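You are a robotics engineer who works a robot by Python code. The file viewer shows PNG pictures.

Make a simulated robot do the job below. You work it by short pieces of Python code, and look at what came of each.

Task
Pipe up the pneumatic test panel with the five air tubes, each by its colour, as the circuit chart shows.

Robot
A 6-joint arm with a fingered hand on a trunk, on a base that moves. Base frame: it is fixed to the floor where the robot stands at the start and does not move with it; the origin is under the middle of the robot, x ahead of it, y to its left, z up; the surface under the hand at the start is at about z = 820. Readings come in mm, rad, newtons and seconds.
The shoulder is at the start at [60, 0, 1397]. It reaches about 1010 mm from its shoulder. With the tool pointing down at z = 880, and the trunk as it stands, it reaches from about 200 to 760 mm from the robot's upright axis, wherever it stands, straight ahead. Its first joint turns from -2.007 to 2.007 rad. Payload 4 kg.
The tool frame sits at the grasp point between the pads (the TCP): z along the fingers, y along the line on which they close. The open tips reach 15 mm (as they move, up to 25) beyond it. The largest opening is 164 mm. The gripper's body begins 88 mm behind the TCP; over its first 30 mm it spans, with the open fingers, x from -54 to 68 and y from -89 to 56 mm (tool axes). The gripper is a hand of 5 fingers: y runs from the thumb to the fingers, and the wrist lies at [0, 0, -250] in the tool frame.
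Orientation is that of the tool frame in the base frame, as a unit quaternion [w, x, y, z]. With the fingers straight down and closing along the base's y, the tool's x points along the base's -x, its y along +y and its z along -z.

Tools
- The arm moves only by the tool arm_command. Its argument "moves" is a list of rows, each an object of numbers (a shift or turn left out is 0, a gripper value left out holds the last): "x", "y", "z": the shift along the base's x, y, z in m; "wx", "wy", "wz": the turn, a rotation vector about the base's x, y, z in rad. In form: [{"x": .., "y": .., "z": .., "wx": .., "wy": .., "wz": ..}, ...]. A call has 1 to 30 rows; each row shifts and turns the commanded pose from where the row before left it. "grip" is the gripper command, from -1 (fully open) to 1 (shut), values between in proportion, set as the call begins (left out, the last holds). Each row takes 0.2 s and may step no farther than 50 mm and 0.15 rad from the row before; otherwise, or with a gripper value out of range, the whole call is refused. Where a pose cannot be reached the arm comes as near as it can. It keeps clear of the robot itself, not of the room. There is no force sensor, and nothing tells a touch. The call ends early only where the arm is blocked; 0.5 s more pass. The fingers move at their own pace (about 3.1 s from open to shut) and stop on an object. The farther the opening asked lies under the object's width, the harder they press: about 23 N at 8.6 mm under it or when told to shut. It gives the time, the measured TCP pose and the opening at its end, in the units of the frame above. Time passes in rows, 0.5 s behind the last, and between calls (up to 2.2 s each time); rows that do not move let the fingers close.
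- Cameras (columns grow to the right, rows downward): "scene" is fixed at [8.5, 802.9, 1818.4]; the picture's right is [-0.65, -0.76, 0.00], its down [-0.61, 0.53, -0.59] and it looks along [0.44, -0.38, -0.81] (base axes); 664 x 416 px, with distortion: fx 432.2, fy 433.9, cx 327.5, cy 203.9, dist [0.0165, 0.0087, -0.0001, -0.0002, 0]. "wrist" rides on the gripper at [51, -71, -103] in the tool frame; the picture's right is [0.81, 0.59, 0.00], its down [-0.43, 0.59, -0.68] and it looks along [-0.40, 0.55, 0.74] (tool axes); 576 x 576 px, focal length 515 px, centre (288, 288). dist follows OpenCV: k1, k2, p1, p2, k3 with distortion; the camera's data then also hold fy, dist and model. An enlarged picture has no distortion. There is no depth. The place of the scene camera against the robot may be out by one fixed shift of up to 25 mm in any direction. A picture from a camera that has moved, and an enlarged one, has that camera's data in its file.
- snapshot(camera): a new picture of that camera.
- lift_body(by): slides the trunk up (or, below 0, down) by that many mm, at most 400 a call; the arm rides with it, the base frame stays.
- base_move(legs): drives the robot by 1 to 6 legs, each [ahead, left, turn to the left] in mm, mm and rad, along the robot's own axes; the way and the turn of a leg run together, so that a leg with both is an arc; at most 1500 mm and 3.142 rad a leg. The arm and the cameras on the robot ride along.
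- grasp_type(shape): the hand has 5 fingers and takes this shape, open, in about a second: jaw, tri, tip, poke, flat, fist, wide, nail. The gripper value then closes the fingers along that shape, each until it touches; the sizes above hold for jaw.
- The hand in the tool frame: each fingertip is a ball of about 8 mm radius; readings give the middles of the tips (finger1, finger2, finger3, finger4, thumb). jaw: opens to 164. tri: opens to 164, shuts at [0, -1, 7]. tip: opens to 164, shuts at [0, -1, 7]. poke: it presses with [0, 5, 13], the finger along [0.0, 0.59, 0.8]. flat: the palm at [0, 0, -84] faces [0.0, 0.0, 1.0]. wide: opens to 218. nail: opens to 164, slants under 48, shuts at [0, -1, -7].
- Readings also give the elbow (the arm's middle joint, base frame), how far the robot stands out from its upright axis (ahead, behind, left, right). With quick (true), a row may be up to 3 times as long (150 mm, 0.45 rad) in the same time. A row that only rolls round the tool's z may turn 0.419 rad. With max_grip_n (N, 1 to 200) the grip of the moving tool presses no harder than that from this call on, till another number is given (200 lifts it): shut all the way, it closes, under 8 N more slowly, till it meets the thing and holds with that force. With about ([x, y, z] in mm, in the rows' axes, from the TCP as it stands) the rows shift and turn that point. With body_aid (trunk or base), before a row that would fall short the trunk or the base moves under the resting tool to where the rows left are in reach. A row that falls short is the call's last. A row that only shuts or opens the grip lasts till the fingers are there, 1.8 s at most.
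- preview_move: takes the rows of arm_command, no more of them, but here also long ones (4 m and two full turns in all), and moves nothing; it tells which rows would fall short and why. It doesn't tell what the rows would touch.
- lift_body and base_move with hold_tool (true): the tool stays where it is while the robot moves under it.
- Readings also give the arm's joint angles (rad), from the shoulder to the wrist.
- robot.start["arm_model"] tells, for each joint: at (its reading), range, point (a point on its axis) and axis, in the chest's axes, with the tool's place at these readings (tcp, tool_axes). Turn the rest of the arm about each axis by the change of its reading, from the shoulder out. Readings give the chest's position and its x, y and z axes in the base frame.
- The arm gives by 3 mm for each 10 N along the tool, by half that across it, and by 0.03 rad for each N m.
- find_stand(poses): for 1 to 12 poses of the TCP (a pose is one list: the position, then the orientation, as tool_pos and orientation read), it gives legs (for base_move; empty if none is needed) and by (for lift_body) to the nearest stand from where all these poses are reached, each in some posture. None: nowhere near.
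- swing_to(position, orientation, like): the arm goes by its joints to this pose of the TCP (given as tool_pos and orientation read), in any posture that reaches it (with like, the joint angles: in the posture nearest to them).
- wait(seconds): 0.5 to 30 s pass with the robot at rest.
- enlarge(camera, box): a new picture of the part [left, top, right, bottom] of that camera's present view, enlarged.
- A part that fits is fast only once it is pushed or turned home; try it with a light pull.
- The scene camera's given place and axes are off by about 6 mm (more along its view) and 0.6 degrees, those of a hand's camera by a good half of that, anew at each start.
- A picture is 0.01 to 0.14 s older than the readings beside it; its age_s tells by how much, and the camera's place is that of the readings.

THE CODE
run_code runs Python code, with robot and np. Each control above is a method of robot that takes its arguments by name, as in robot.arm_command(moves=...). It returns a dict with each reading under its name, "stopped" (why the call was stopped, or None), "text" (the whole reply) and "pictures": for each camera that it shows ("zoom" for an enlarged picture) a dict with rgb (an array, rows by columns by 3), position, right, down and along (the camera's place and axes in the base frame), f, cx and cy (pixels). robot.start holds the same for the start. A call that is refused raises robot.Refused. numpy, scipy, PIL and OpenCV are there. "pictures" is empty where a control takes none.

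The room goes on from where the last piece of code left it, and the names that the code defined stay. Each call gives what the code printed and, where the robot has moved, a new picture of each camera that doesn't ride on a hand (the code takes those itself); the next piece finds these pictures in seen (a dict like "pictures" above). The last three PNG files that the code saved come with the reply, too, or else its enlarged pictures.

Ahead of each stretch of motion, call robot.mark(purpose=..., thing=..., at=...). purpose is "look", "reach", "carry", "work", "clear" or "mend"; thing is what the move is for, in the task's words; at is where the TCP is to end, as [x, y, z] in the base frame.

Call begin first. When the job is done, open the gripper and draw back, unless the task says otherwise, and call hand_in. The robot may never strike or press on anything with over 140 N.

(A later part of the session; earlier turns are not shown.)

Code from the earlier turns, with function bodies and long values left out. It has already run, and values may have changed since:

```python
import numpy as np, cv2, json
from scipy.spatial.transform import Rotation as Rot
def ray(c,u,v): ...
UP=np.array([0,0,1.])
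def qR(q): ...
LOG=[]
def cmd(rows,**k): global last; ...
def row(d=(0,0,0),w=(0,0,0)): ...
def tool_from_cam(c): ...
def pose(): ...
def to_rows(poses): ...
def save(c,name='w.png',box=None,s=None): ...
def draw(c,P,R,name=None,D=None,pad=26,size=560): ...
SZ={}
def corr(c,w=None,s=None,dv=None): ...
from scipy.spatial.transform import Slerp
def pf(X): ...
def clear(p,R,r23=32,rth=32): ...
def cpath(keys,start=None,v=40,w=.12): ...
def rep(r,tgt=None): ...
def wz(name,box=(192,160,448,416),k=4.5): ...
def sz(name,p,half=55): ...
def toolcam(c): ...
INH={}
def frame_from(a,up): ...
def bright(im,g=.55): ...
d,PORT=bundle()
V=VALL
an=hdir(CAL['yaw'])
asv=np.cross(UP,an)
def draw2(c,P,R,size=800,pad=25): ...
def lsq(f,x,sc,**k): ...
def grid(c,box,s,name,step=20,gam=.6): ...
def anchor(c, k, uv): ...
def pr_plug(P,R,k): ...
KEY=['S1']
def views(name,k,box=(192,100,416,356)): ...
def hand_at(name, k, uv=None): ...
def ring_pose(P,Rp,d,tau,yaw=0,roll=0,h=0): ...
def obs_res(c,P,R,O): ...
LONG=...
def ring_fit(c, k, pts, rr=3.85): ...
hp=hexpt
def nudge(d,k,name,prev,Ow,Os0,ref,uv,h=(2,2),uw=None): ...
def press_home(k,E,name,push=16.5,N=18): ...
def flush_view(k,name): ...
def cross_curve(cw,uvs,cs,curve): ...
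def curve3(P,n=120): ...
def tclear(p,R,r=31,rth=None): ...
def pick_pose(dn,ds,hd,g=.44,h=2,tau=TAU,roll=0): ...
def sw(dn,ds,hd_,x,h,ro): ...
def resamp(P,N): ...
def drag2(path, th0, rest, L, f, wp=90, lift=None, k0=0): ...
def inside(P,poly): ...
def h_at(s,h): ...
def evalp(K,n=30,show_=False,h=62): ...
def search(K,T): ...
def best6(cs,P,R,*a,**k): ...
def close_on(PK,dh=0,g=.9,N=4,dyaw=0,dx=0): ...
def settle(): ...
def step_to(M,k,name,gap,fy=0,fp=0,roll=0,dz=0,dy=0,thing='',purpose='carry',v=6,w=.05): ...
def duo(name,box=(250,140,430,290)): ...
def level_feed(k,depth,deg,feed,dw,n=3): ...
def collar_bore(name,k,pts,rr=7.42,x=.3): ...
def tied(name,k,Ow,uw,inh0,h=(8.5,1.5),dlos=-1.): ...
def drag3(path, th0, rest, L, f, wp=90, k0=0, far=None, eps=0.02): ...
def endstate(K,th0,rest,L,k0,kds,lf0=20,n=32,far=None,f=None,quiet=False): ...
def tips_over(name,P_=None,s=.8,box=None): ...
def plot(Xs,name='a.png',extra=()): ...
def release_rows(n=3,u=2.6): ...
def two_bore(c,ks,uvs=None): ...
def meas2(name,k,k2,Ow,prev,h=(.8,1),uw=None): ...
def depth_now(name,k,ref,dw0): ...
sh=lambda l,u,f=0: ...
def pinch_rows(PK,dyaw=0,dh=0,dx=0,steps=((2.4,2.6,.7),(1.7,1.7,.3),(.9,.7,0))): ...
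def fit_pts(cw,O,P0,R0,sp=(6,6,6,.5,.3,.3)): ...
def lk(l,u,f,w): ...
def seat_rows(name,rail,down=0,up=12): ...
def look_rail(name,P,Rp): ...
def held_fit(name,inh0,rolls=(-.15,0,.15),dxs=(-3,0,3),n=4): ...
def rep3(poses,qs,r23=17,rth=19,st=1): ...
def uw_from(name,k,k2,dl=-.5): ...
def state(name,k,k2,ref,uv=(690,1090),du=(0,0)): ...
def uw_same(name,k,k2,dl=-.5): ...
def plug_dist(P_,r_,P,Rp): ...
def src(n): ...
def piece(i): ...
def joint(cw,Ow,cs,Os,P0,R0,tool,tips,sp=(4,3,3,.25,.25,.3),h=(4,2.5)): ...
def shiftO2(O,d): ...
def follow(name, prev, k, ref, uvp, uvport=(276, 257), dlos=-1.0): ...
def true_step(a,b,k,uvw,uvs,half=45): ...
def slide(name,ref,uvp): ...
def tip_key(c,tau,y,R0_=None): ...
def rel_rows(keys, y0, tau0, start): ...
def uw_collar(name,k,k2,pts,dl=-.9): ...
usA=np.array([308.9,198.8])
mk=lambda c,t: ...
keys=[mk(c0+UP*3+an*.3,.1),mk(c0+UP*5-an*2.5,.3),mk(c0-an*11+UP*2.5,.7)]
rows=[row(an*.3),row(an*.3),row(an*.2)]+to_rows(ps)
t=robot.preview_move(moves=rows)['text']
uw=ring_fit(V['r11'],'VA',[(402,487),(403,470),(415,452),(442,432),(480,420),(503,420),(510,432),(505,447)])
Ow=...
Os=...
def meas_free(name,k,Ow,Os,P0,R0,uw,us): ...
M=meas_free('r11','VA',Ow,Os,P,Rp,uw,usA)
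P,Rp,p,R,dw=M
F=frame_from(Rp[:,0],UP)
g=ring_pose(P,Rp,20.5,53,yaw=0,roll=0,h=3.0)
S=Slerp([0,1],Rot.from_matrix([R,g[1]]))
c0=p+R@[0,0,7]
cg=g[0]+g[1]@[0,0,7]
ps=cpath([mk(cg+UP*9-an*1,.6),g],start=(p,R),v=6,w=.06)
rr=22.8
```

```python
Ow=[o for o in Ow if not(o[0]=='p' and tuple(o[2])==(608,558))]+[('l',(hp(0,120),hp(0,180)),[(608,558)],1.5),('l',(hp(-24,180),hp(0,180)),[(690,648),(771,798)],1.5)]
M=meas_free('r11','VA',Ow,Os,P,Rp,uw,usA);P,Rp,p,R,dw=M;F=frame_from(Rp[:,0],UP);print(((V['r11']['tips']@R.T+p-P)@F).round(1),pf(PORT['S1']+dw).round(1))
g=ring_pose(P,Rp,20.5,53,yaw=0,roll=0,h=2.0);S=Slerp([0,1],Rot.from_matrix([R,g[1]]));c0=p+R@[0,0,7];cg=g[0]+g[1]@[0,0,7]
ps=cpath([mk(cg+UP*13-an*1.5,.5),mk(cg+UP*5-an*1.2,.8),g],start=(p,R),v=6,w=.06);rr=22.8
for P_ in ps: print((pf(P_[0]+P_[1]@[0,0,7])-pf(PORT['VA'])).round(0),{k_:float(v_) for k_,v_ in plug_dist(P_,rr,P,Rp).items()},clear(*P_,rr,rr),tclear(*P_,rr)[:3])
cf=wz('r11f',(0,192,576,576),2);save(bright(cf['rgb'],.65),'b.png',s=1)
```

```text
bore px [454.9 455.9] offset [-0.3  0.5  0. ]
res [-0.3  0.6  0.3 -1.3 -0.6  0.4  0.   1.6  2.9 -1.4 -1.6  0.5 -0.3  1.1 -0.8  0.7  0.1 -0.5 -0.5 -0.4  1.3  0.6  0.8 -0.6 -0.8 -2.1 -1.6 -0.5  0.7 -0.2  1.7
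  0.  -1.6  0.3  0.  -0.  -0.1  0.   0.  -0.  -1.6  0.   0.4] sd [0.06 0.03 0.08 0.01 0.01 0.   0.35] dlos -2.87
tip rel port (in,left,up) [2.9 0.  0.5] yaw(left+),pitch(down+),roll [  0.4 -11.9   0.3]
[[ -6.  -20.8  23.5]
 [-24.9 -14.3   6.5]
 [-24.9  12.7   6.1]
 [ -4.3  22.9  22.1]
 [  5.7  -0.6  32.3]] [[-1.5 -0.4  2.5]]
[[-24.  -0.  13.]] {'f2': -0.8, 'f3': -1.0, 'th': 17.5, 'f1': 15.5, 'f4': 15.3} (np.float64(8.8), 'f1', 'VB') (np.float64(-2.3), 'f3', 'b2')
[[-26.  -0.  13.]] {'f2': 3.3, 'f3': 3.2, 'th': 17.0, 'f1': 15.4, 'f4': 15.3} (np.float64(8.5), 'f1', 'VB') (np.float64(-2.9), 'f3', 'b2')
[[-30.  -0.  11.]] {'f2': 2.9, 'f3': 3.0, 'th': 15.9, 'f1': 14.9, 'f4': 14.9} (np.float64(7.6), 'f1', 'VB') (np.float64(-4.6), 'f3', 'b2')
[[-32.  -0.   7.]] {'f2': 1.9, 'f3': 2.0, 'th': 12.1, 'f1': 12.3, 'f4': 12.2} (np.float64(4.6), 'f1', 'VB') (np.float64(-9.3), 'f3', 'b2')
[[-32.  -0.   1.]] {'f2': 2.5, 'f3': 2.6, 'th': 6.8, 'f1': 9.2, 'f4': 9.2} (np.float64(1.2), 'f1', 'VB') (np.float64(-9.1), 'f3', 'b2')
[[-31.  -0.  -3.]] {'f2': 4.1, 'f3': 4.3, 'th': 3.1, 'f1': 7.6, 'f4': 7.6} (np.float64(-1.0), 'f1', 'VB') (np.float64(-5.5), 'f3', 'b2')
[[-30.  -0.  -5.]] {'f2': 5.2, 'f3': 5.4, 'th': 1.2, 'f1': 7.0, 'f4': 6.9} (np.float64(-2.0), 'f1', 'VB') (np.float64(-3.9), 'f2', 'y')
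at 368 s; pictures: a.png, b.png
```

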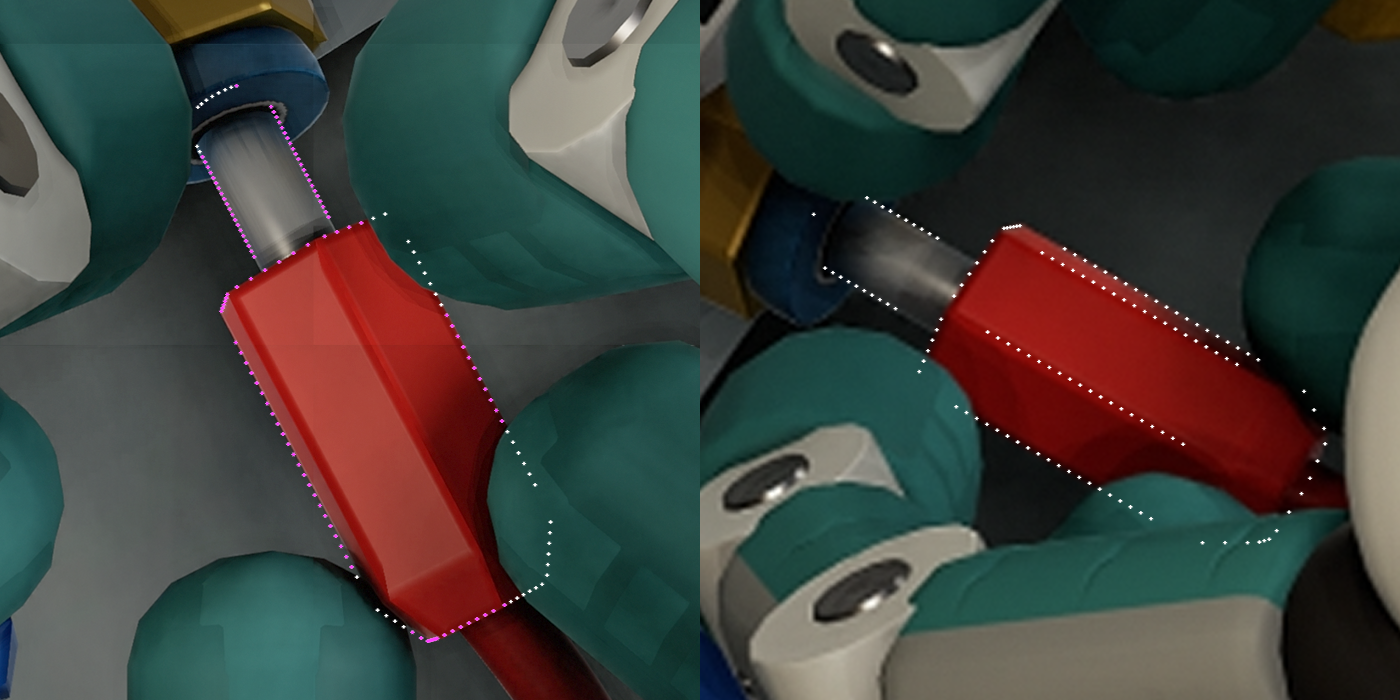

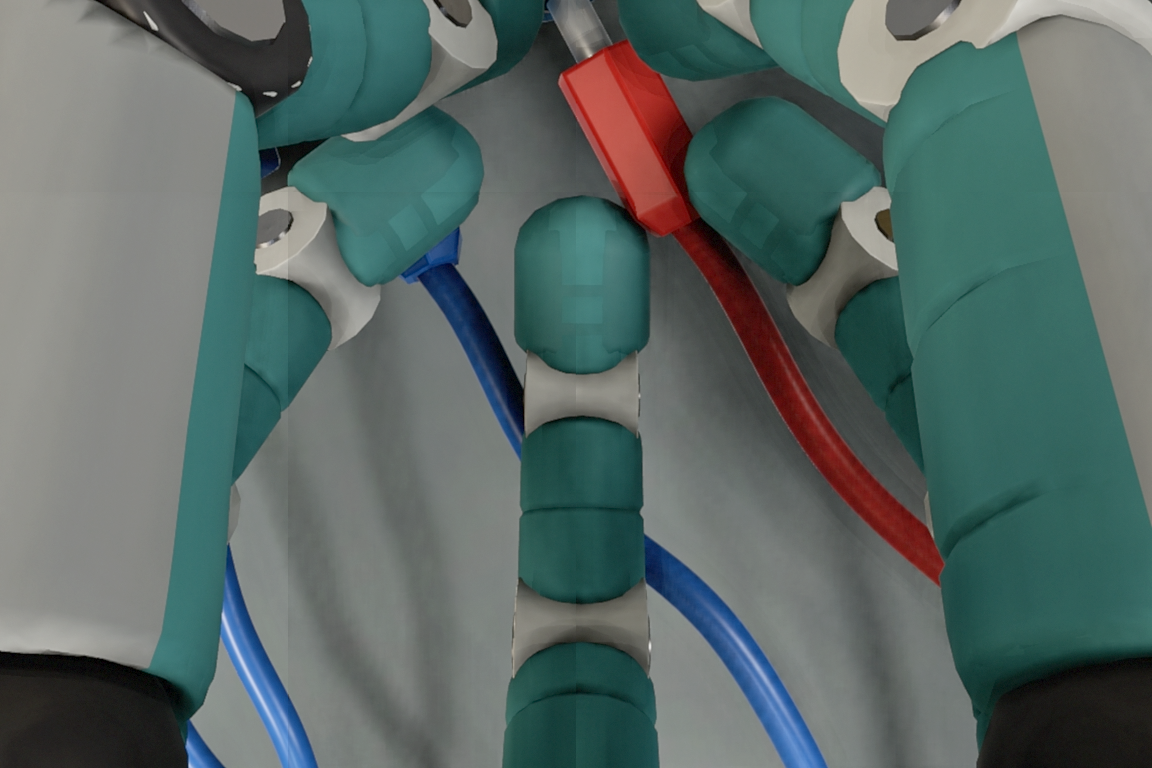

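```python
cw=corr(V['r11f']);cw['position']=cw['position']+dw
for uv in((690,232),(718,268),(752,322),(790,390),(835,458),(900,525)):
    o,d=ray(cw,*uv);n_=F[:,2];print(uv,[(F.T@(o+d*((P+n_*h_-o)@n_)/(d@n_)-P)).round(1).tolist() for h_ in(0,-3)])
g=ring_pose(P,Rp,20.5,53,yaw=0,roll=0,h=2.5);S=Slerp([0,1],Rot.from_matrix([R,g[1]]));cg=g[0]+g[1]@[0,0,7]
ps=cpath([mk(c0+UP*2.5+asv*.3,.05),mk(c0+UP*2-an*5+asv*.3,.25),mk(cg+UP*12-an*2,.55),mk(cg+UP*5-an*1.5,.8),g],start=(p,R),v=5.5,w=.06);rr=22.8
for P_ in ps: print((pf(P_[0]+P_[1]@[0,0,7])-pf(PORT['VA'])).round(0),{k_:float(v_) for k_,v_ in plug_dist(P_,rr,P,Rp).items()},clear(*P_,rr,rr)[:1])
print(robot.preview_move(moves=to_rows(ps))['text'][:22])
```

```text
(690, 232) [[-29.5, -0.4, 0.0], [-29.6, 0.7, -3.0]]
(718, 268) [[-36.2, -1.7, -0.0], [-36.4, -0.7, -3.0]]
(752, 322) [[-45.5, -2.5, 0.0], [-46.0, -1.5, -3.0]]
(790, 390) [[-57.0, -2.8, -0.0], [-57.7, -1.9, -3.0]]
(835, 458) [[-68.7, -4.2, -0.0], [-69.6, -3.2, -3.0]]
(900, 525) [[-81.0, -8.2, 0.0], [-82.2, -7.3, -3.0]]
[[-24.  -0.  13.]] {'f2': -0.8, 'f3': -1.0, 'th': 17.5, 'f1': 15.5, 'f4': 15.3} (np.float64(8.8),)
[[-24.  -0.  15.]] {'f2': -0.3, 'f3': -0.1, 'th': 19.1, 'f1': 16.5, 'f4': 16.6} (np.float64(10.1),)
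[[-27.   0.  15.]] {'f2': 4.4, 'f3': 4.9, 'th': 19.9, 'f1': 17.3, 'f4': 17.6} (np.float64(10.7),)
[[-31.  -0.  14.]] {'f2': 4.0, 'f3': 4.4, 'th': 18.8, 'f1': 16.9, 'f4': 17.1} (np.float64(9.6),)
[[-32.  -0.  10.]] {'f2': 2.5, 'f3': 2.6, 'th': 15.1, 'f1': 14.2, 'f4': 14.3} (np.float64(6.6),)
[[-32.  -0.   5.]] {'f2': 1.8, 'f3': 2.0, 'th': 10.8, 'f1': 11.4, 'f4': 11.4} (np.float64(3.6),)
[[-32.  -0.   1.]] {'f2': 2.7, 'f3': 2.8, 'th': 6.3, 'f1': 9.0, 'f4': 9.0} (np.float64(0.9),)
[[-31.  -0.  -3.]] {'f2': 4.1, 'f3': 4.2, 'th': 3.3, 'f1': 7.7, 'f4': 7.6} (np.float64(-0.9),)
[[-30.  -0.  -4.]] {'f2': 4.9, 'f3': 5.1, 'th': 1.7, 'f1': 7.1, 'f4': 7.1} (np.float64(-1.8),)
every row is in reach
at 368 s; pictures: scene
```

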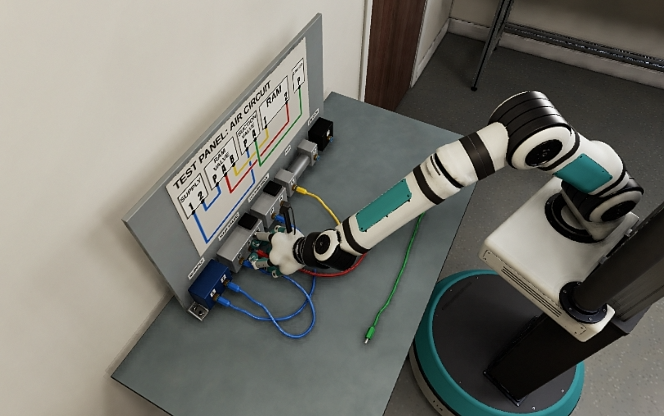

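```python
g=(g[0]-asv*.5,g[1]);cg=g[0]+g[1]@[0,0,7]
ps=cpath([mk(c0+UP*2.5+asv*.2,.05),mk(c0+UP*2-an*5,.25),mk(cg+UP*12-an*2-asv*.4,.55),mk(cg+UP*5-an*1.5-asv*.4,.8),g],start=(p,R),v=5.5,w=.06)
robot.mark(purpose='reach',thing='red tube: ring grip on its plug in '+LONG['VA'],at=(g[0]-dw).tolist())
r=cmd(to_rows(ps));rep(r,(g[0]-dw,g[1]));settle();c=wz('r12',(176,100,420,404),4.5);cw=corr(c);p,R=tool_from_cam(c);o=best6([cw],P-dw,Rp,n=12,sp=(1.5,1.5,1,.03,.02,.02))
Fa=frame_from(an,UP);e=Fa.T@(p+R@[0,0,7]-(o[1]-o[2][:,0]*20.5));print(round(o[0]),'centre rel. plug point',e.round(1),end=' ');pr_plug(o[1],o[2],'VA');save(draw(cw,o[1],o[2],size=800,pad=32),'a.png');z=sz('r12',PORT['VA']-an*6,28);save(bright(z['rgb'],.7),'b.png',s=1.3)
```

```text
t 370.2 stop None tcp [688.3  340.75 873.1 ] cam-tcp [688.18 340.24 874.63] w 29.8 q [-1.114, 0.761, 0.0, 1.628, 1.531, -0.559, 2.112]
 tips [13.3, 18.2, 6.2] [-13.2, 17.7, 5.4] [0.5, -21.8, 6.0]
 err [-0.   -0.91  0.54] rot(mrad) [-2.48  4.29  5.9 ]
55 centre rel. plug point [0.  0.3 3.4] tip rel port (in,left,up) [ 3.6 -0.3  0.3] yaw(left+),pitch(down+),roll [  2.1 -16.6   0.3]
at 370 s; pictures: scene, a.png, b.png
```

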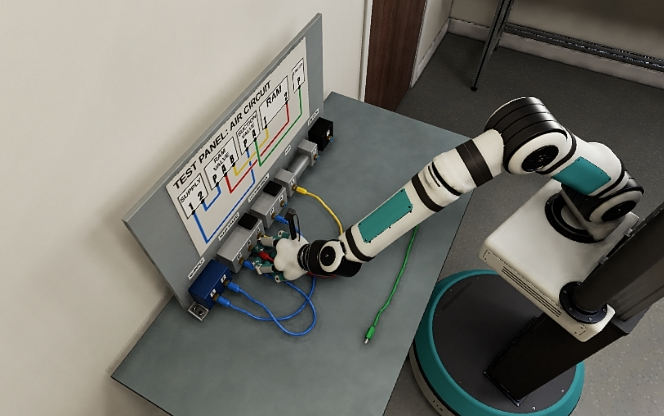

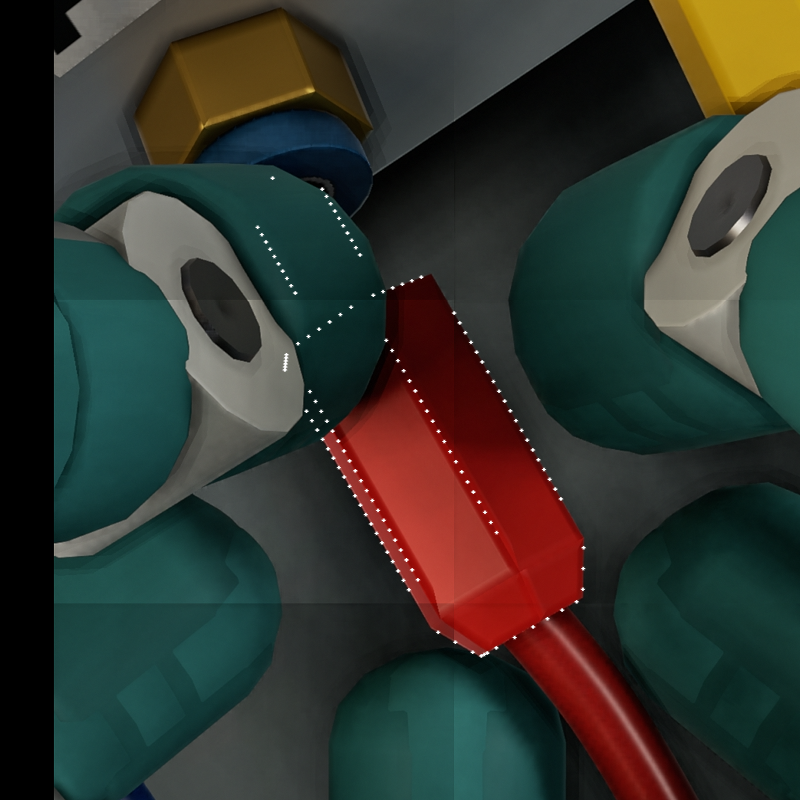

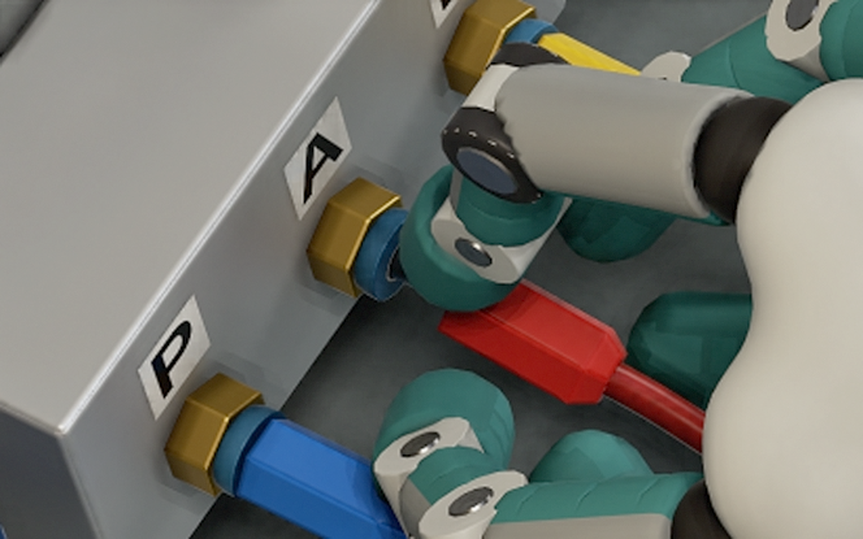

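```python
p,R=pose();cor=asv*.8+UP*4.6;robot.mark(purpose='work',thing='press the tube home in '+LONG['VA'],at=(p+an*10.5+cor).tolist())
r=cmd([row(cor*.1),row(cor*.25+an*.2),row(cor*.3+an*.5),row(cor*.25+an*.8),row(cor*.1+an*1.3),row(an*2.5),row(an*2.5)],grip=1,max_grip_n=18);rep(r);settle();print(r['fingertips'],'moved',(pf(pose()[0])-pf(p)).round(1));flush_view('VA','r13')
```

```text
t 372.4 stop None tcp [690.03 342.64 879.  ] cam-tcp [691.24 341.05 880.88] w 11.7 q [-1.11, 0.759, 0.0, 1.614, 1.553, -0.557, 2.082]
 tips [9.5, 10.8, 7.1] [-8.1, 11.2, 6.2] [0.1, -10.5, 4.1]
[[9.9, -3.6, 5.9], [9.5, 10.8, 7.1], [-8.1, 11.2, 6.2], [-10.0, -3.2, 5.8], [0.1, -10.5, 4.1]] moved [[3.1 0.8 6.2]]
at 372 s; pictures: scene, a.png
```

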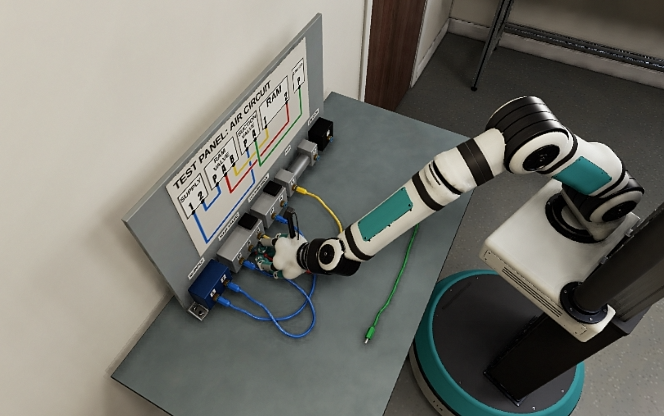

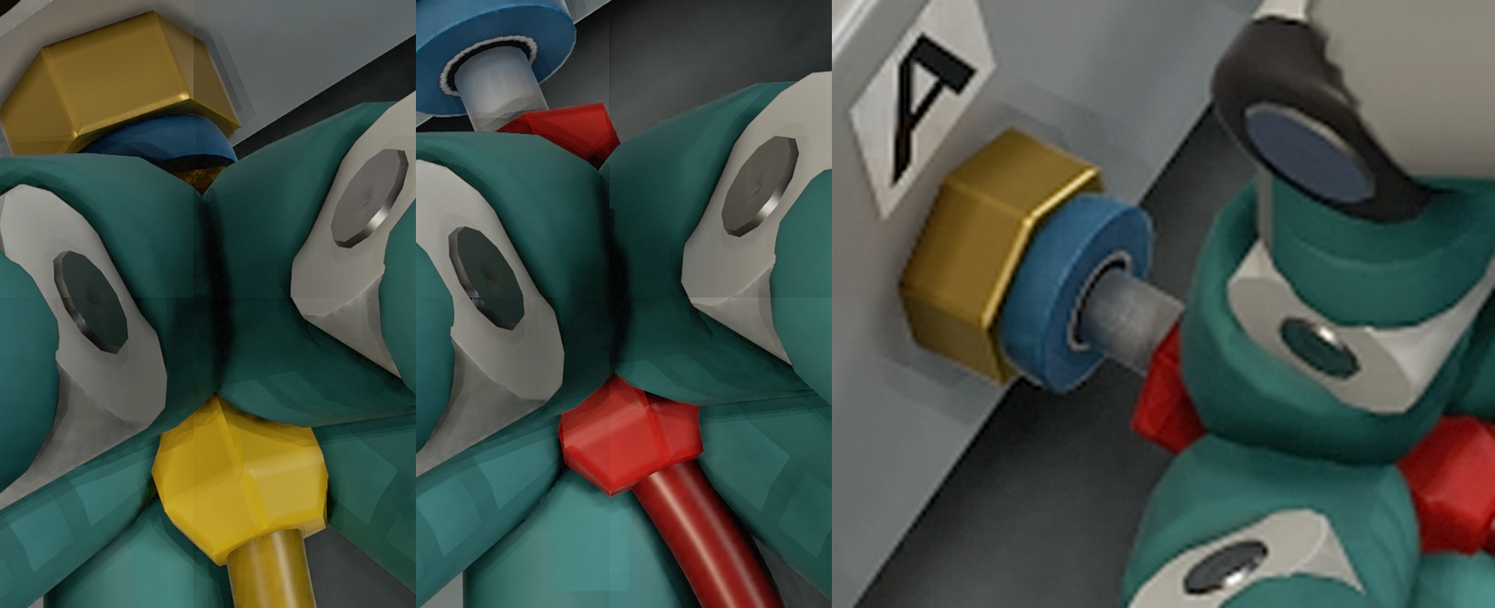

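```python
p,R=pose();r=cmd([row(an*2.1)]*5);rep(r);settle();print(r['fingertips'],'moved',(pf(pose()[0])-pf(p)).round(1));flush_view('VA','r14')
```

```text
t 373.7 stop None tcp [692.55 341.94 880.5 ] cam-tcp [693.98 340.71 881.07] w 12.2 q [-1.103, 0.768, 0.0, 1.595, 1.58, -0.548, 2.049]
 tips [9.8, 12.1, 7.7] [-9.9, 11.6, 6.1] [0.3, -9.0, 2.7]
[[10.5, -2.2, 6.2], [9.8, 12.1, 7.7], [-9.9, 11.6, 6.1], [-9.9, -2.7, 5.8], [0.3, -9.0, 2.7]] moved [[ 2.7 -0.3  0.2]]
at 374 s; pictures: scene, a.png
```

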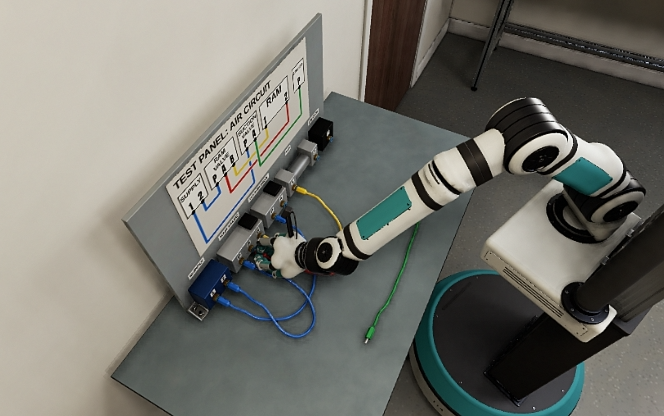

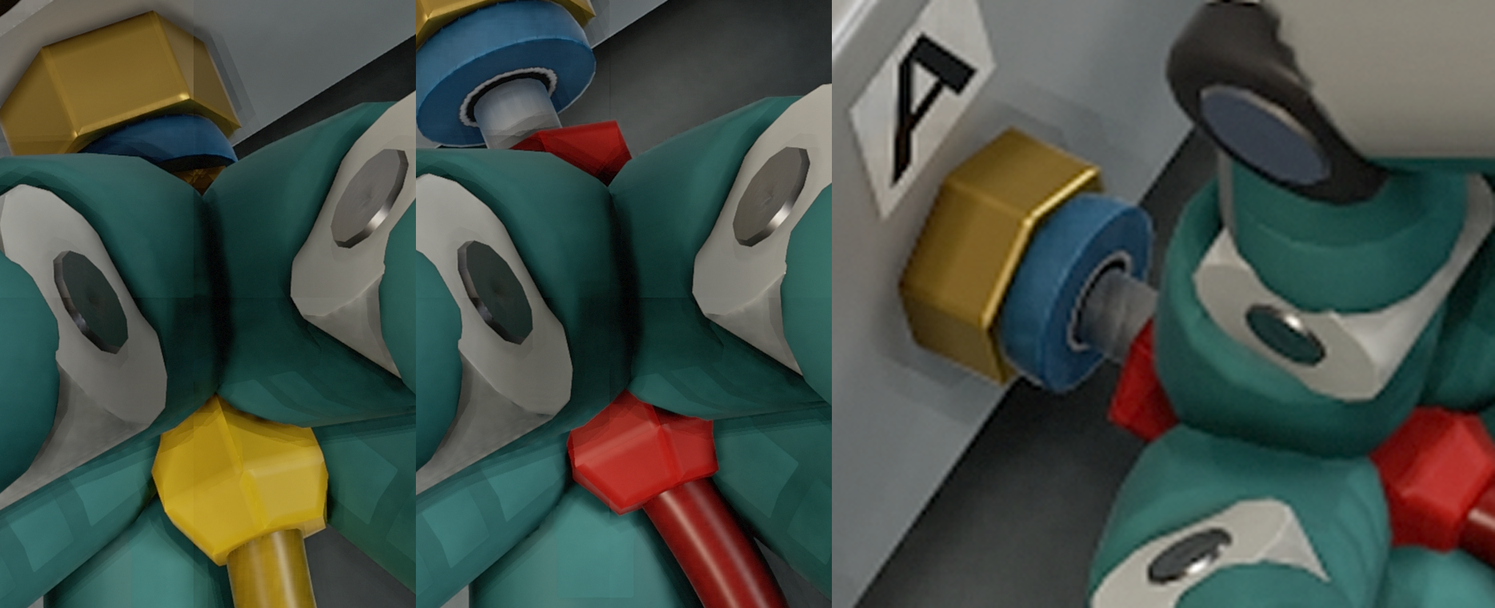

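```python
c,z=views('r14v','VA');grid(c,(200,280,820,1120),1.35,'a.png',20,.55);grid(z,(270,150,480,320),5,'b.png',10,.55)
for n in('n9','p12','p13','r13','r14','v82','v92'): print(n,V[n]['tips'].tolist(),pf(V[n]['read'][0]+V[n]['read'][1]@[0,0,7])[0].round(1),pf(tool_from_cam(V[n])[0]+tool_from_cam(V[n])[1]@[0,0,7])[0].round(1))
```

```text
n9 [[10.4, -2.0, 6.3], [9.1, 12.7, 6.0], [-9.3, 10.8, 5.5], [-8.1, -2.0, 6.5], [0.1, -8.0, 3.7]] [-18.8 -39.    1.2] [-17.9 -39.4   2.6]
p12 [[11.2, -3.2, 5.3], [8.2, 12.4, 7.4], [-9.3, 10.2, 5.8], [-10.2, -2.5, 7.7], [0.7, -10.5, 4.7]] [ -24.6 -104.6   -1.2] [ -25.  -106.9    0.1]
p13 [[10.8, -2.6, 5.2], [8.2, 12.4, 7.4], [-9.5, 10.5, 7.7], [-10.2, -2.5, 7.7], [-0.4, -10.7, 4.9]] [ -18.7 -104.3    0.9] [ -19.  -105.6    0.6]
r13 [[9.9, -3.6, 5.9], [9.5, 10.8, 7.1], [-8.1, 11.2, 6.2], [-10.0, -3.2, 5.8], [0.1, -10.5, 4.1]] [ -27.1 -143.7   -1.6] [ -25.8 -145.3    0.2]
r14 [[10.5, -2.2, 6.2], [9.8, 12.1, 7.7], [-9.9, 11.6, 6.1], [-9.9, -2.7, 5.8], [0.3, -9.0, 2.7]] [ -24.6 -144.3   -0.2] [ -23.1 -145.6    0.4]
v82 [[9.8, -1.6, 4.2], [9.4, 12.0, 6.6], [-11.2, 12.1, 6.4], [-10.7, -1.9, 5.4], [-0.2, -7.7, 4.0]] [ -14.2 -183.9    1.8] [ -14.7 -183.6    2.6]
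v92 [[11.3, -2.7, 5.0], [9.4, 15.0, 6.2], [-9.3, 11.7, 6.5], [-9.6, -1.3, 6.1], [-0.3, -9.2, 5.5]] [ -16.7 -356.1    1.6] [ -15.7 -356.4    2.7]
at 374 s; pictures: a.png, b.png
```

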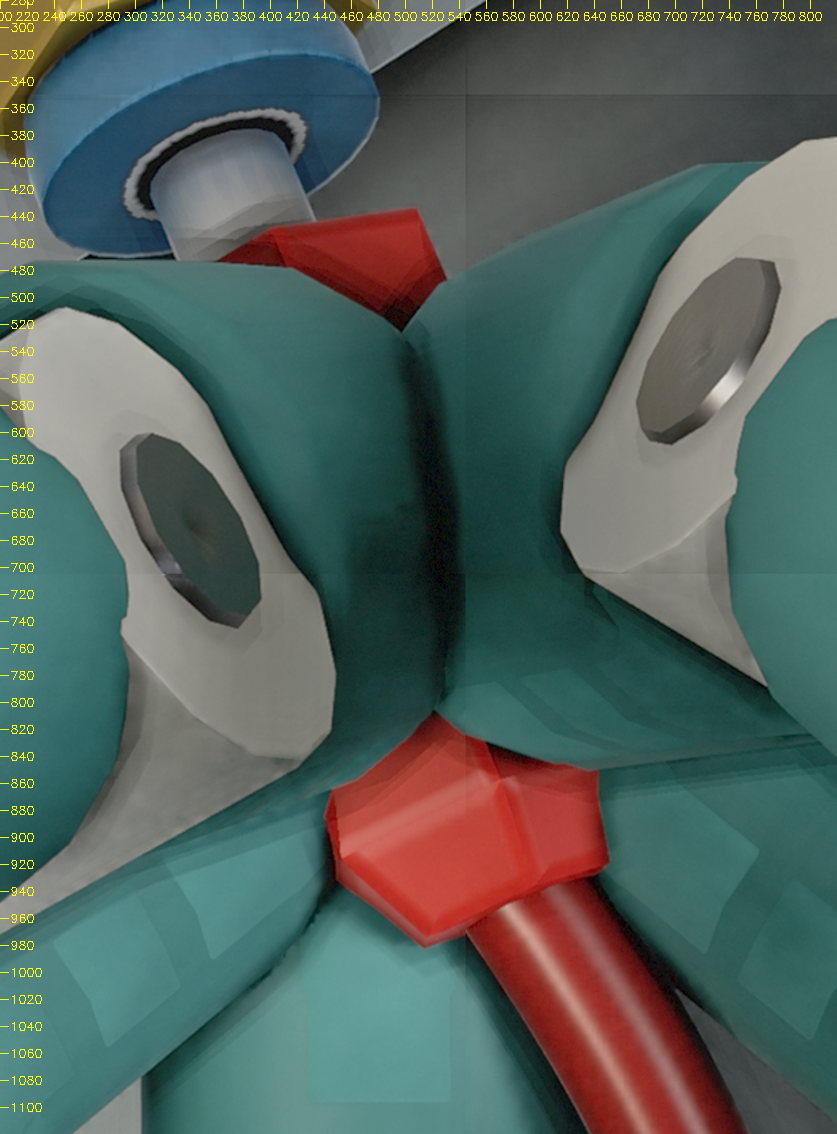

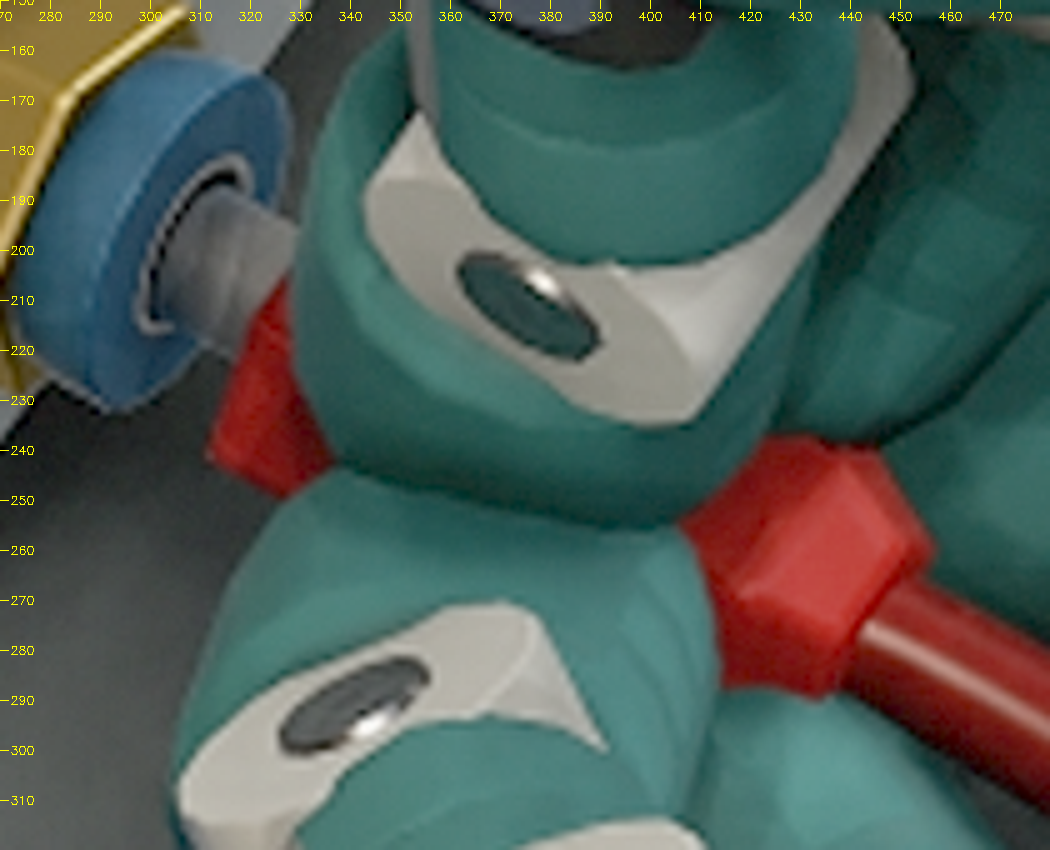

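```python
uw=ring_fit(V['r14v'],'VA',[(296,430),(303,402),(335,378),(375,363),(410,363),(423,378),(420,398)]);print(uw)
Ow=[('p',hp(0,120),(401,449),2),('p',hp(0,180),(509,434),1.5),('p',hp(-28,60,5),(515,981),1.5),('p',hp(-28,120,5),(597,940),2),('p',hp(-28,180,5),(651,919),2),('p',hp(-24,120),(573,858),3),('p',hp(-24,60),(448,918),4),('s',-1,[(313,420),(331,470)],1.5),('s',1,[(411,390),(433,440)],1.5)]
Os=[('p',hp(0,0),(311.5,241),1),('l',(hp(-24,0),hp(0,0)),[(327,249)],.7),('l',(hp(0,0),hp(0,60)),[(319,221)],.8),('s',1,[(318,189),(329,195)],.7),('s',-1,[(309,217.5),(317,222)],.7),('p',hp(-28,60,5),(441,276),2),('p',hp(-28,120,5),(453,259),2)]
M=meas_free('r14v','VA',Ow,Os,PORT['VA']-an*5.5,frame_from(an,UP),uw,usA);P,Rp,p,R,dw=M;F=frame_from(Rp[:,0],UP);print(((V['r14v']['tips']@R.T+p-P)@F).round(1),pf(PORT['S1']+dw).round(1),(pf(p+R@[0,0,7])-pf(PORT['VA'])).round(1))
```

```text
ring res [2.  0.7 0.6 1.3 1.5 0.5 3.3]
[359.68 401.25]
bore px [359.7 401.2] offset [-1.5  1.  -0.4]
res [ 0.8  0.1  1.1  1.4 -1.3 -2.7 -2.1  0.   5.7  0.8 -1.3  0.8  0.3 -0.   2.   0.8 -0.7  0.3  0.4  0.1  1.   0.9 -0.8 -0.4 -0.7 -0.5 -1.6  1.  -0.7  0.3 -0.1
  0.1 -0.2  0.  -0.3 -0.1  0.6  0.1 -0.3] sd [0.09 0.04 0.09 0.01 0.01 0.   0.38] dlos -0.22
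tip rel port (in,left,up) [ 7.4 -0.1  0.4] yaw(left+),pitch(down+),roll [-2.1 -5.4  1.1]
[[-17.2 -11.2   4.9]
 [-25.8 -10.9  -6.6]
 [-27.5   8.7  -5.1]
 [-18.    9.2   5.5]
 [-15.5  -0.9  12.3]] [[-1.6  0.9 -0.2]] [[-24.7   0.3   0.1]]
at 374 s; pictures: a.png
```

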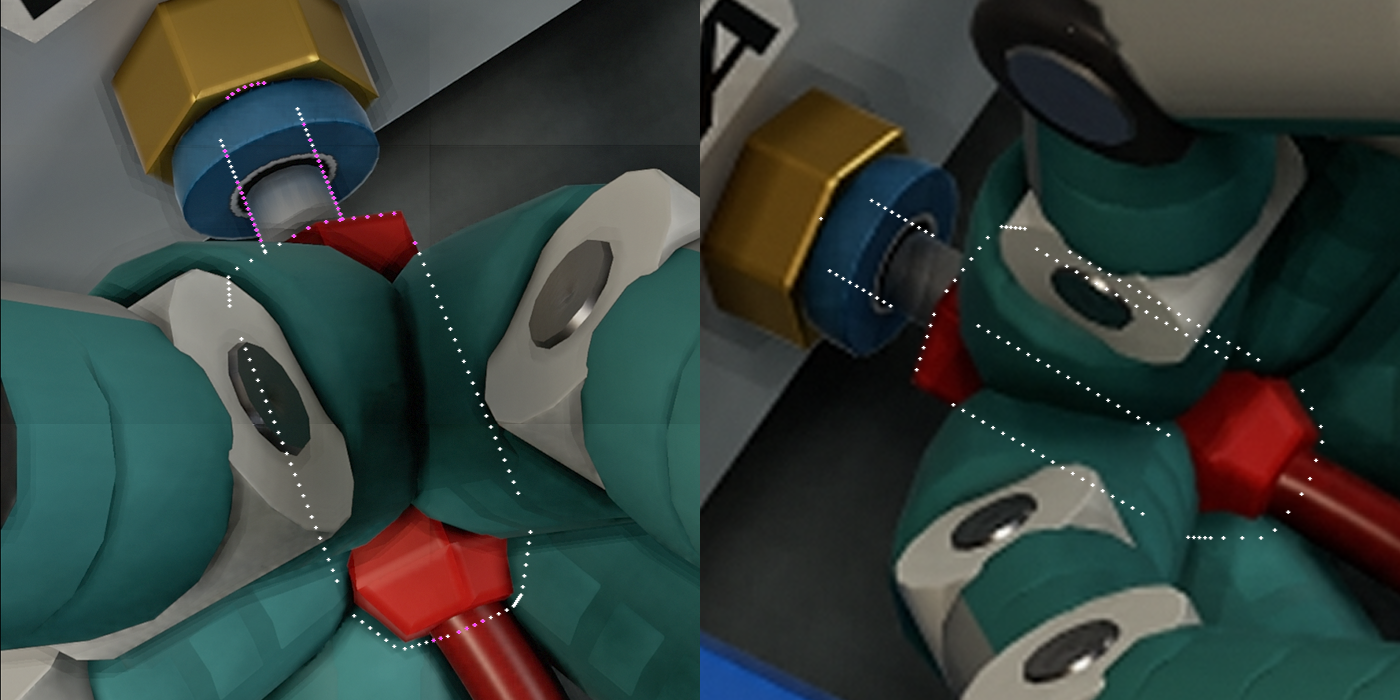

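```python
p,R=pose();r=cmd([row(UP*1.0-asv*.4),row(UP*1.0-asv*.4),row(UP*.7-asv*.2)]);rep(r);settle();print(r['fingertips'],'moved',(pf(pose()[0])-pf(p)).round(1));flush_view('VA','r15')
```

```text
t 374.5 stop None tcp [692.92 341.26 880.2 ] cam-tcp [694.91 340.34 881.33] w 12.2 q [-1.101, 0.764, 0.0, 1.595, 1.59, -0.545, 2.035]
 tips [9.8, 12.1, 7.7] [-9.9, 11.6, 6.1] [0.3, -8.1, 2.5]
[[10.5, -2.2, 6.2], [9.8, 12.1, 7.7], [-9.9, 11.6, 6.1], [-9.9, -2.7, 5.8], [0.3, -8.1, 2.5]] moved [[ 0.9 -0.4  0.3]]
at 375 s; pictures: scene, a.png
```

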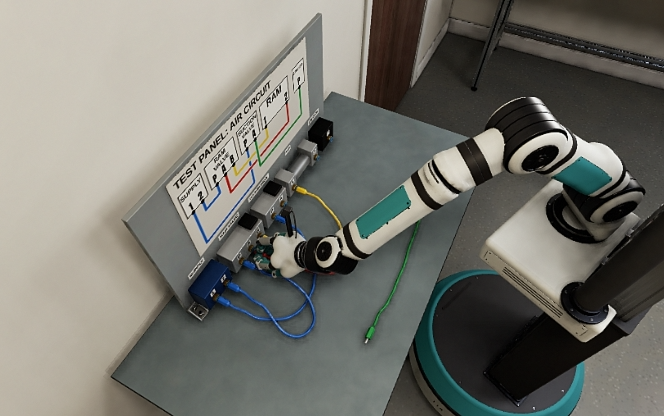

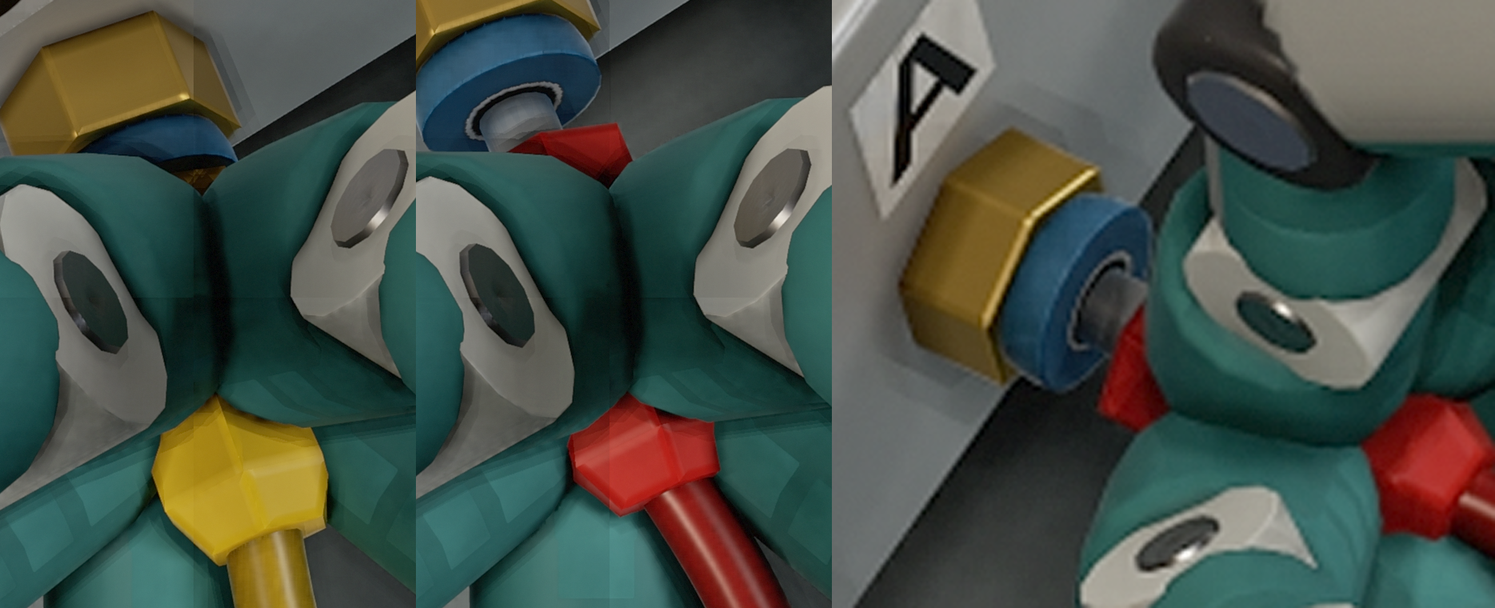

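```python
def asked(t0,t1):
    return sum((np.array([[w['x'],w['y'],w['z']] for w in rows_]).sum(0)*1000 for rows_,k_,r_ in LOG if t0<r_['t']<=t1),np.zeros(3))
ix=[i for i,(rows_,k_,r_) in enumerate(LOG) if k_.get('grip')==1]
for i in ix:
    r0=LOG[i-1][2];j=i;acc=np.zeros(3)
    while j<len(LOG) and (j==i or 'grip' not in LOG[j][1]):
        acc=acc+np.array([[w['x'],w['y'],w['z']] for w in LOG[j][0]]).sum(0)*1000;r_=LOG[j][2];mv=np.array(r_['tool_pos'])-r0['tool_pos'];rv=Rot.from_matrix(qR(r_['orientation'])@qR(r0['orientation']).T).as_rotvec()
        print(i,r_['t'],'ds %.0f'%pf(np.array(r_['tool_pos']))[0][1],'asked',pf(PORT['S1']+acc)[0].round(1),'moved',pf(PORT['S1']+mv)[0].round(1),'short',pf(PORT['S1']+acc-mv)[0].round(1),'rot',(np.degrees(pf(PORT['S1']+rv)[0])).round(1));j+=1
c,z=views('r15v','VA');grid(c,(200,280,820,1120),1.35,'a.png',20,.55);grid(z,(270,150,480,320),5,'b.png',10,.55)
```

```text
41 94.1 ds -0 asked [2.  1.6 0.5] moved [4.2 1.7 2.3] short [-2.2 -0.1 -1.8] rot [0. 0. 0.]
41 95.2 ds 0 asked [12.   1.6  0.5] moved [7.4 1.9 2.5] short [ 4.6 -0.3 -2. ] rot [-0.1 -0.1  0. ]
41 96.0 ds 2 asked [17.1  2.5 -1.6] moved [11.7  3.9  2.6] short [ 5.4 -1.4 -4.2] rot [-0.  -0.6 -0.1]
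41 96.7 ds 1 asked [20.1  2.5 -2.2] moved [13.4  2.8  1.4] short [ 6.7 -0.3 -3.6] rot [-0.2 -0.4  0. ]
41 97.7 ds 1 asked [ 8.1  2.5 -1. ] moved [10.3  2.8  3.2] short [-2.2 -0.3 -4.2] rot [-0.1 -0.6 -0.2]
56 122.9 ds -253 asked [13.  -2.1  4. ] moved [ 8.1 -3.6  6.3] short [ 5.   1.4 -2.3] rot [0.  0.3 0.3]
56 123.8 ds -253 asked [18.5 -2.1  3.2] moved [10.3 -3.4  6. ] short [ 8.2  1.2 -2.8] rot [0.  0.3 0.3]
56 124.9 ds -254 asked [ 6.  -2.1  3.2] moved [ 9.2 -4.5  6.6] short [-3.2  2.4 -3.4] rot [ 0.1 -0.2  0. ]
77 164.8 ds -183 asked [ 8.5 -1.4  7.1] moved [ 7.3 -0.7  9.3] short [ 1.2 -0.7 -2.2] rot [-0.  -0.   0.1]
77 166.3 ds -184 asked [22.  -1.4  6.3] moved [16.  -1.8  9.4] short [ 6.   0.4 -3.1] rot [-0.1 -0.3 -0.2]
77 167.5 ds -184 asked [11.2 -1.4  6.3] moved [14.4 -1.5  8.7] short [-3.2  0.1 -2.4] rot [ 0.2 -0.6  0. ]
88 189.9 ds -356 asked [16.2  0.   1.6] moved [10.3  0.5  0.7] short [ 5.9 -0.5  0.9] rot [-0.   0.2 -0.1]
88 190.9 ds -356 asked [5.6 0.  1.6] moved [8.9 0.7 0.5] short [-3.3 -0.7  1.1] rot [-0.  -0.  -0.1]
123 268.8 ds -40 asked [16.6  0.9  1.8] moved [7.  0.7 1.8] short [9.6 0.2 0. ] rot [-0.2  0.2  0. ]
123 270.1 ds -39 asked [4.  0.9 1.8] moved [5.6 1.1 2.6] short [-1.6 -0.1 -0.8] rot [-0.1 -0.1 -0. ]
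149 343.8 ds -105 asked [7.5 2.6 3.2] moved [5.3 2.  2.6] short [2.2 0.6 0.6] rot [-0.1  0.2 -0.3]
149 345.0 ds -104 asked [18.5  2.6  3.2] moved [11.2  2.3  4.7] short [ 7.3  0.3 -1.5] rot [-0.3  0.4 -0.1]
149 346.0 ds -106 asked [5.7 2.6 3.2] moved [10.4  0.2  3.5] short [-4.7  2.4 -0.3] rot [-0.  -0.1 -0. ]
165 372.4 ds -144 asked [7.8 0.8 4.6] moved [1.7 1.9 5.9] short [ 6.1 -1.1 -1.3] rot [-0.2 -0.   0.1]
165 373.7 ds -144 asked [18.3  0.8  4.6] moved [4.2 1.2 7.4] short [14.1 -0.4 -2.8] rot [-0.1  0.4  0.1]
165 374.5 ds -145 asked [18.3 -0.2  7.3] moved [4.6 0.6 7.1] short [13.7 -0.8  0.2] rot [-0.4  0.4  0.2]
at 375 s; pictures: a.png, b.png
```

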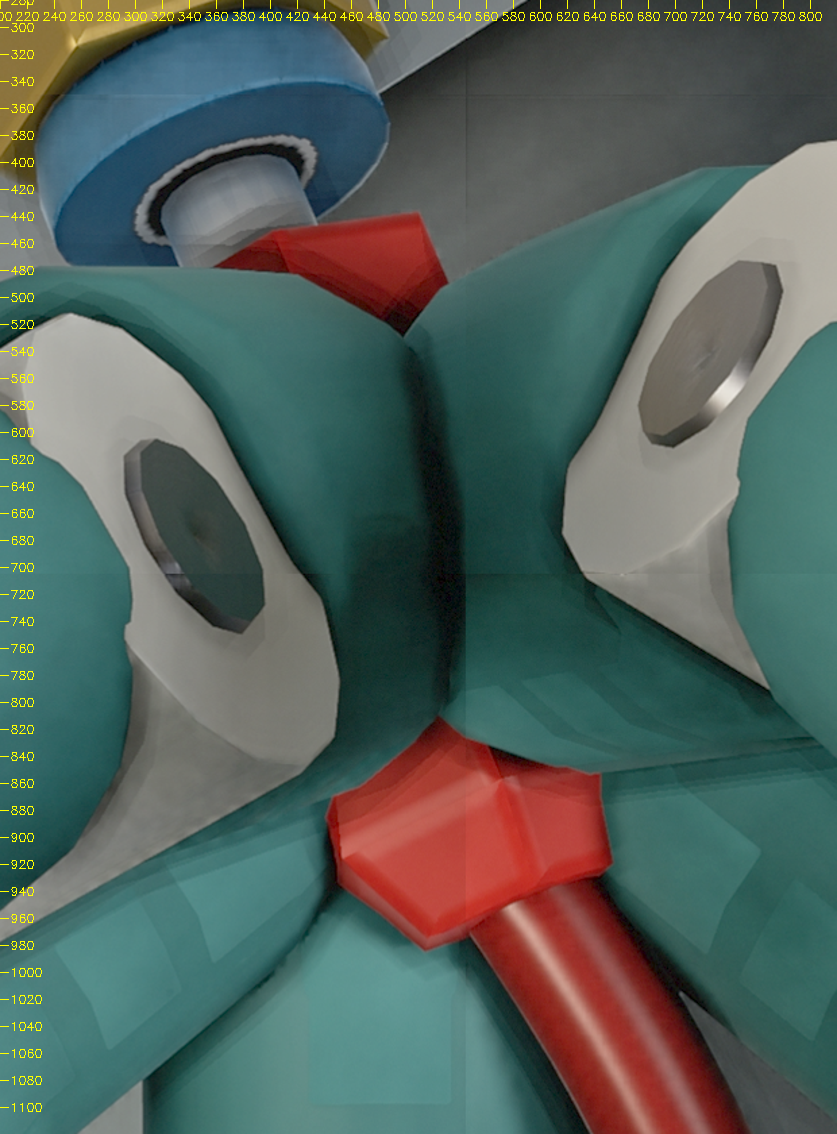

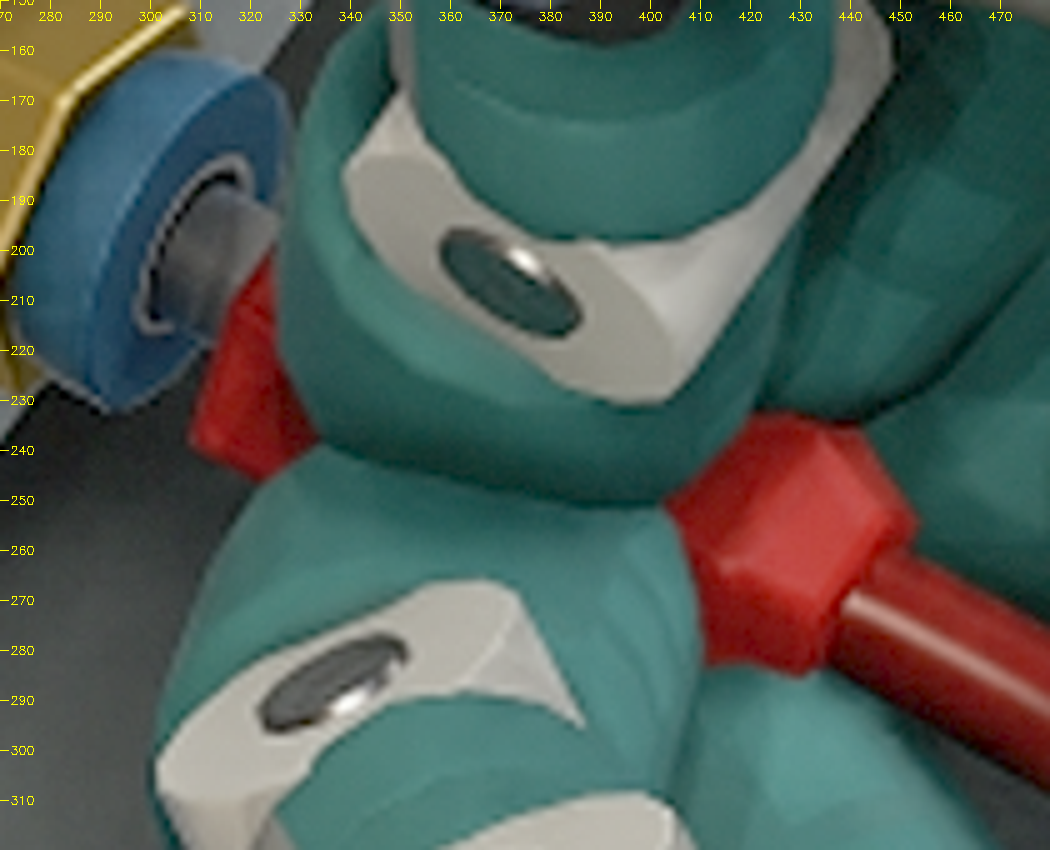

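```python
p,R=pose();cR=p+R@[0,0,7];rv=asv*np.radians(4.5)+UP*np.radians(1.8);ps=[]
for t in np.linspace(0,1,5): D=Rot.from_rotvec(rv*t).as_matrix();ps.append((cR+D@(p-cR),D@R))
t=robot.preview_move(moves=to_rows(ps))['text'];print(t[:22])
if t.startswith('every'):
    r=cmd(to_rows(ps));rep(r);settle();print(r['fingertips'],'moved',(pf(pose()[0])-pf(p)).round(1));flush_view('VA','r16')
```

```text
every row is in reach

t 375.6 stop None tcp [699.64 341.89 883.6 ] cam-tcp [698.82 339.74 885.02] w 11.6 q [-1.077, 0.75, 0.0, 1.573, 1.745, -0.482, 1.854]
 tips [9.8, 12.1, 7.7] [-9.9, 11.6, 6.1] [0.3, -8.1, 2.5]
[[10.5, -2.2, 6.2], [9.8, 12.1, 7.7], [-9.9, 11.6, 6.1], [-9.9, -2.7, 5.8], [0.3, -8.1, 2.5]] moved [[ 3.9 -0.6  3.7]]
at 376 s; pictures: scene, a.png
```

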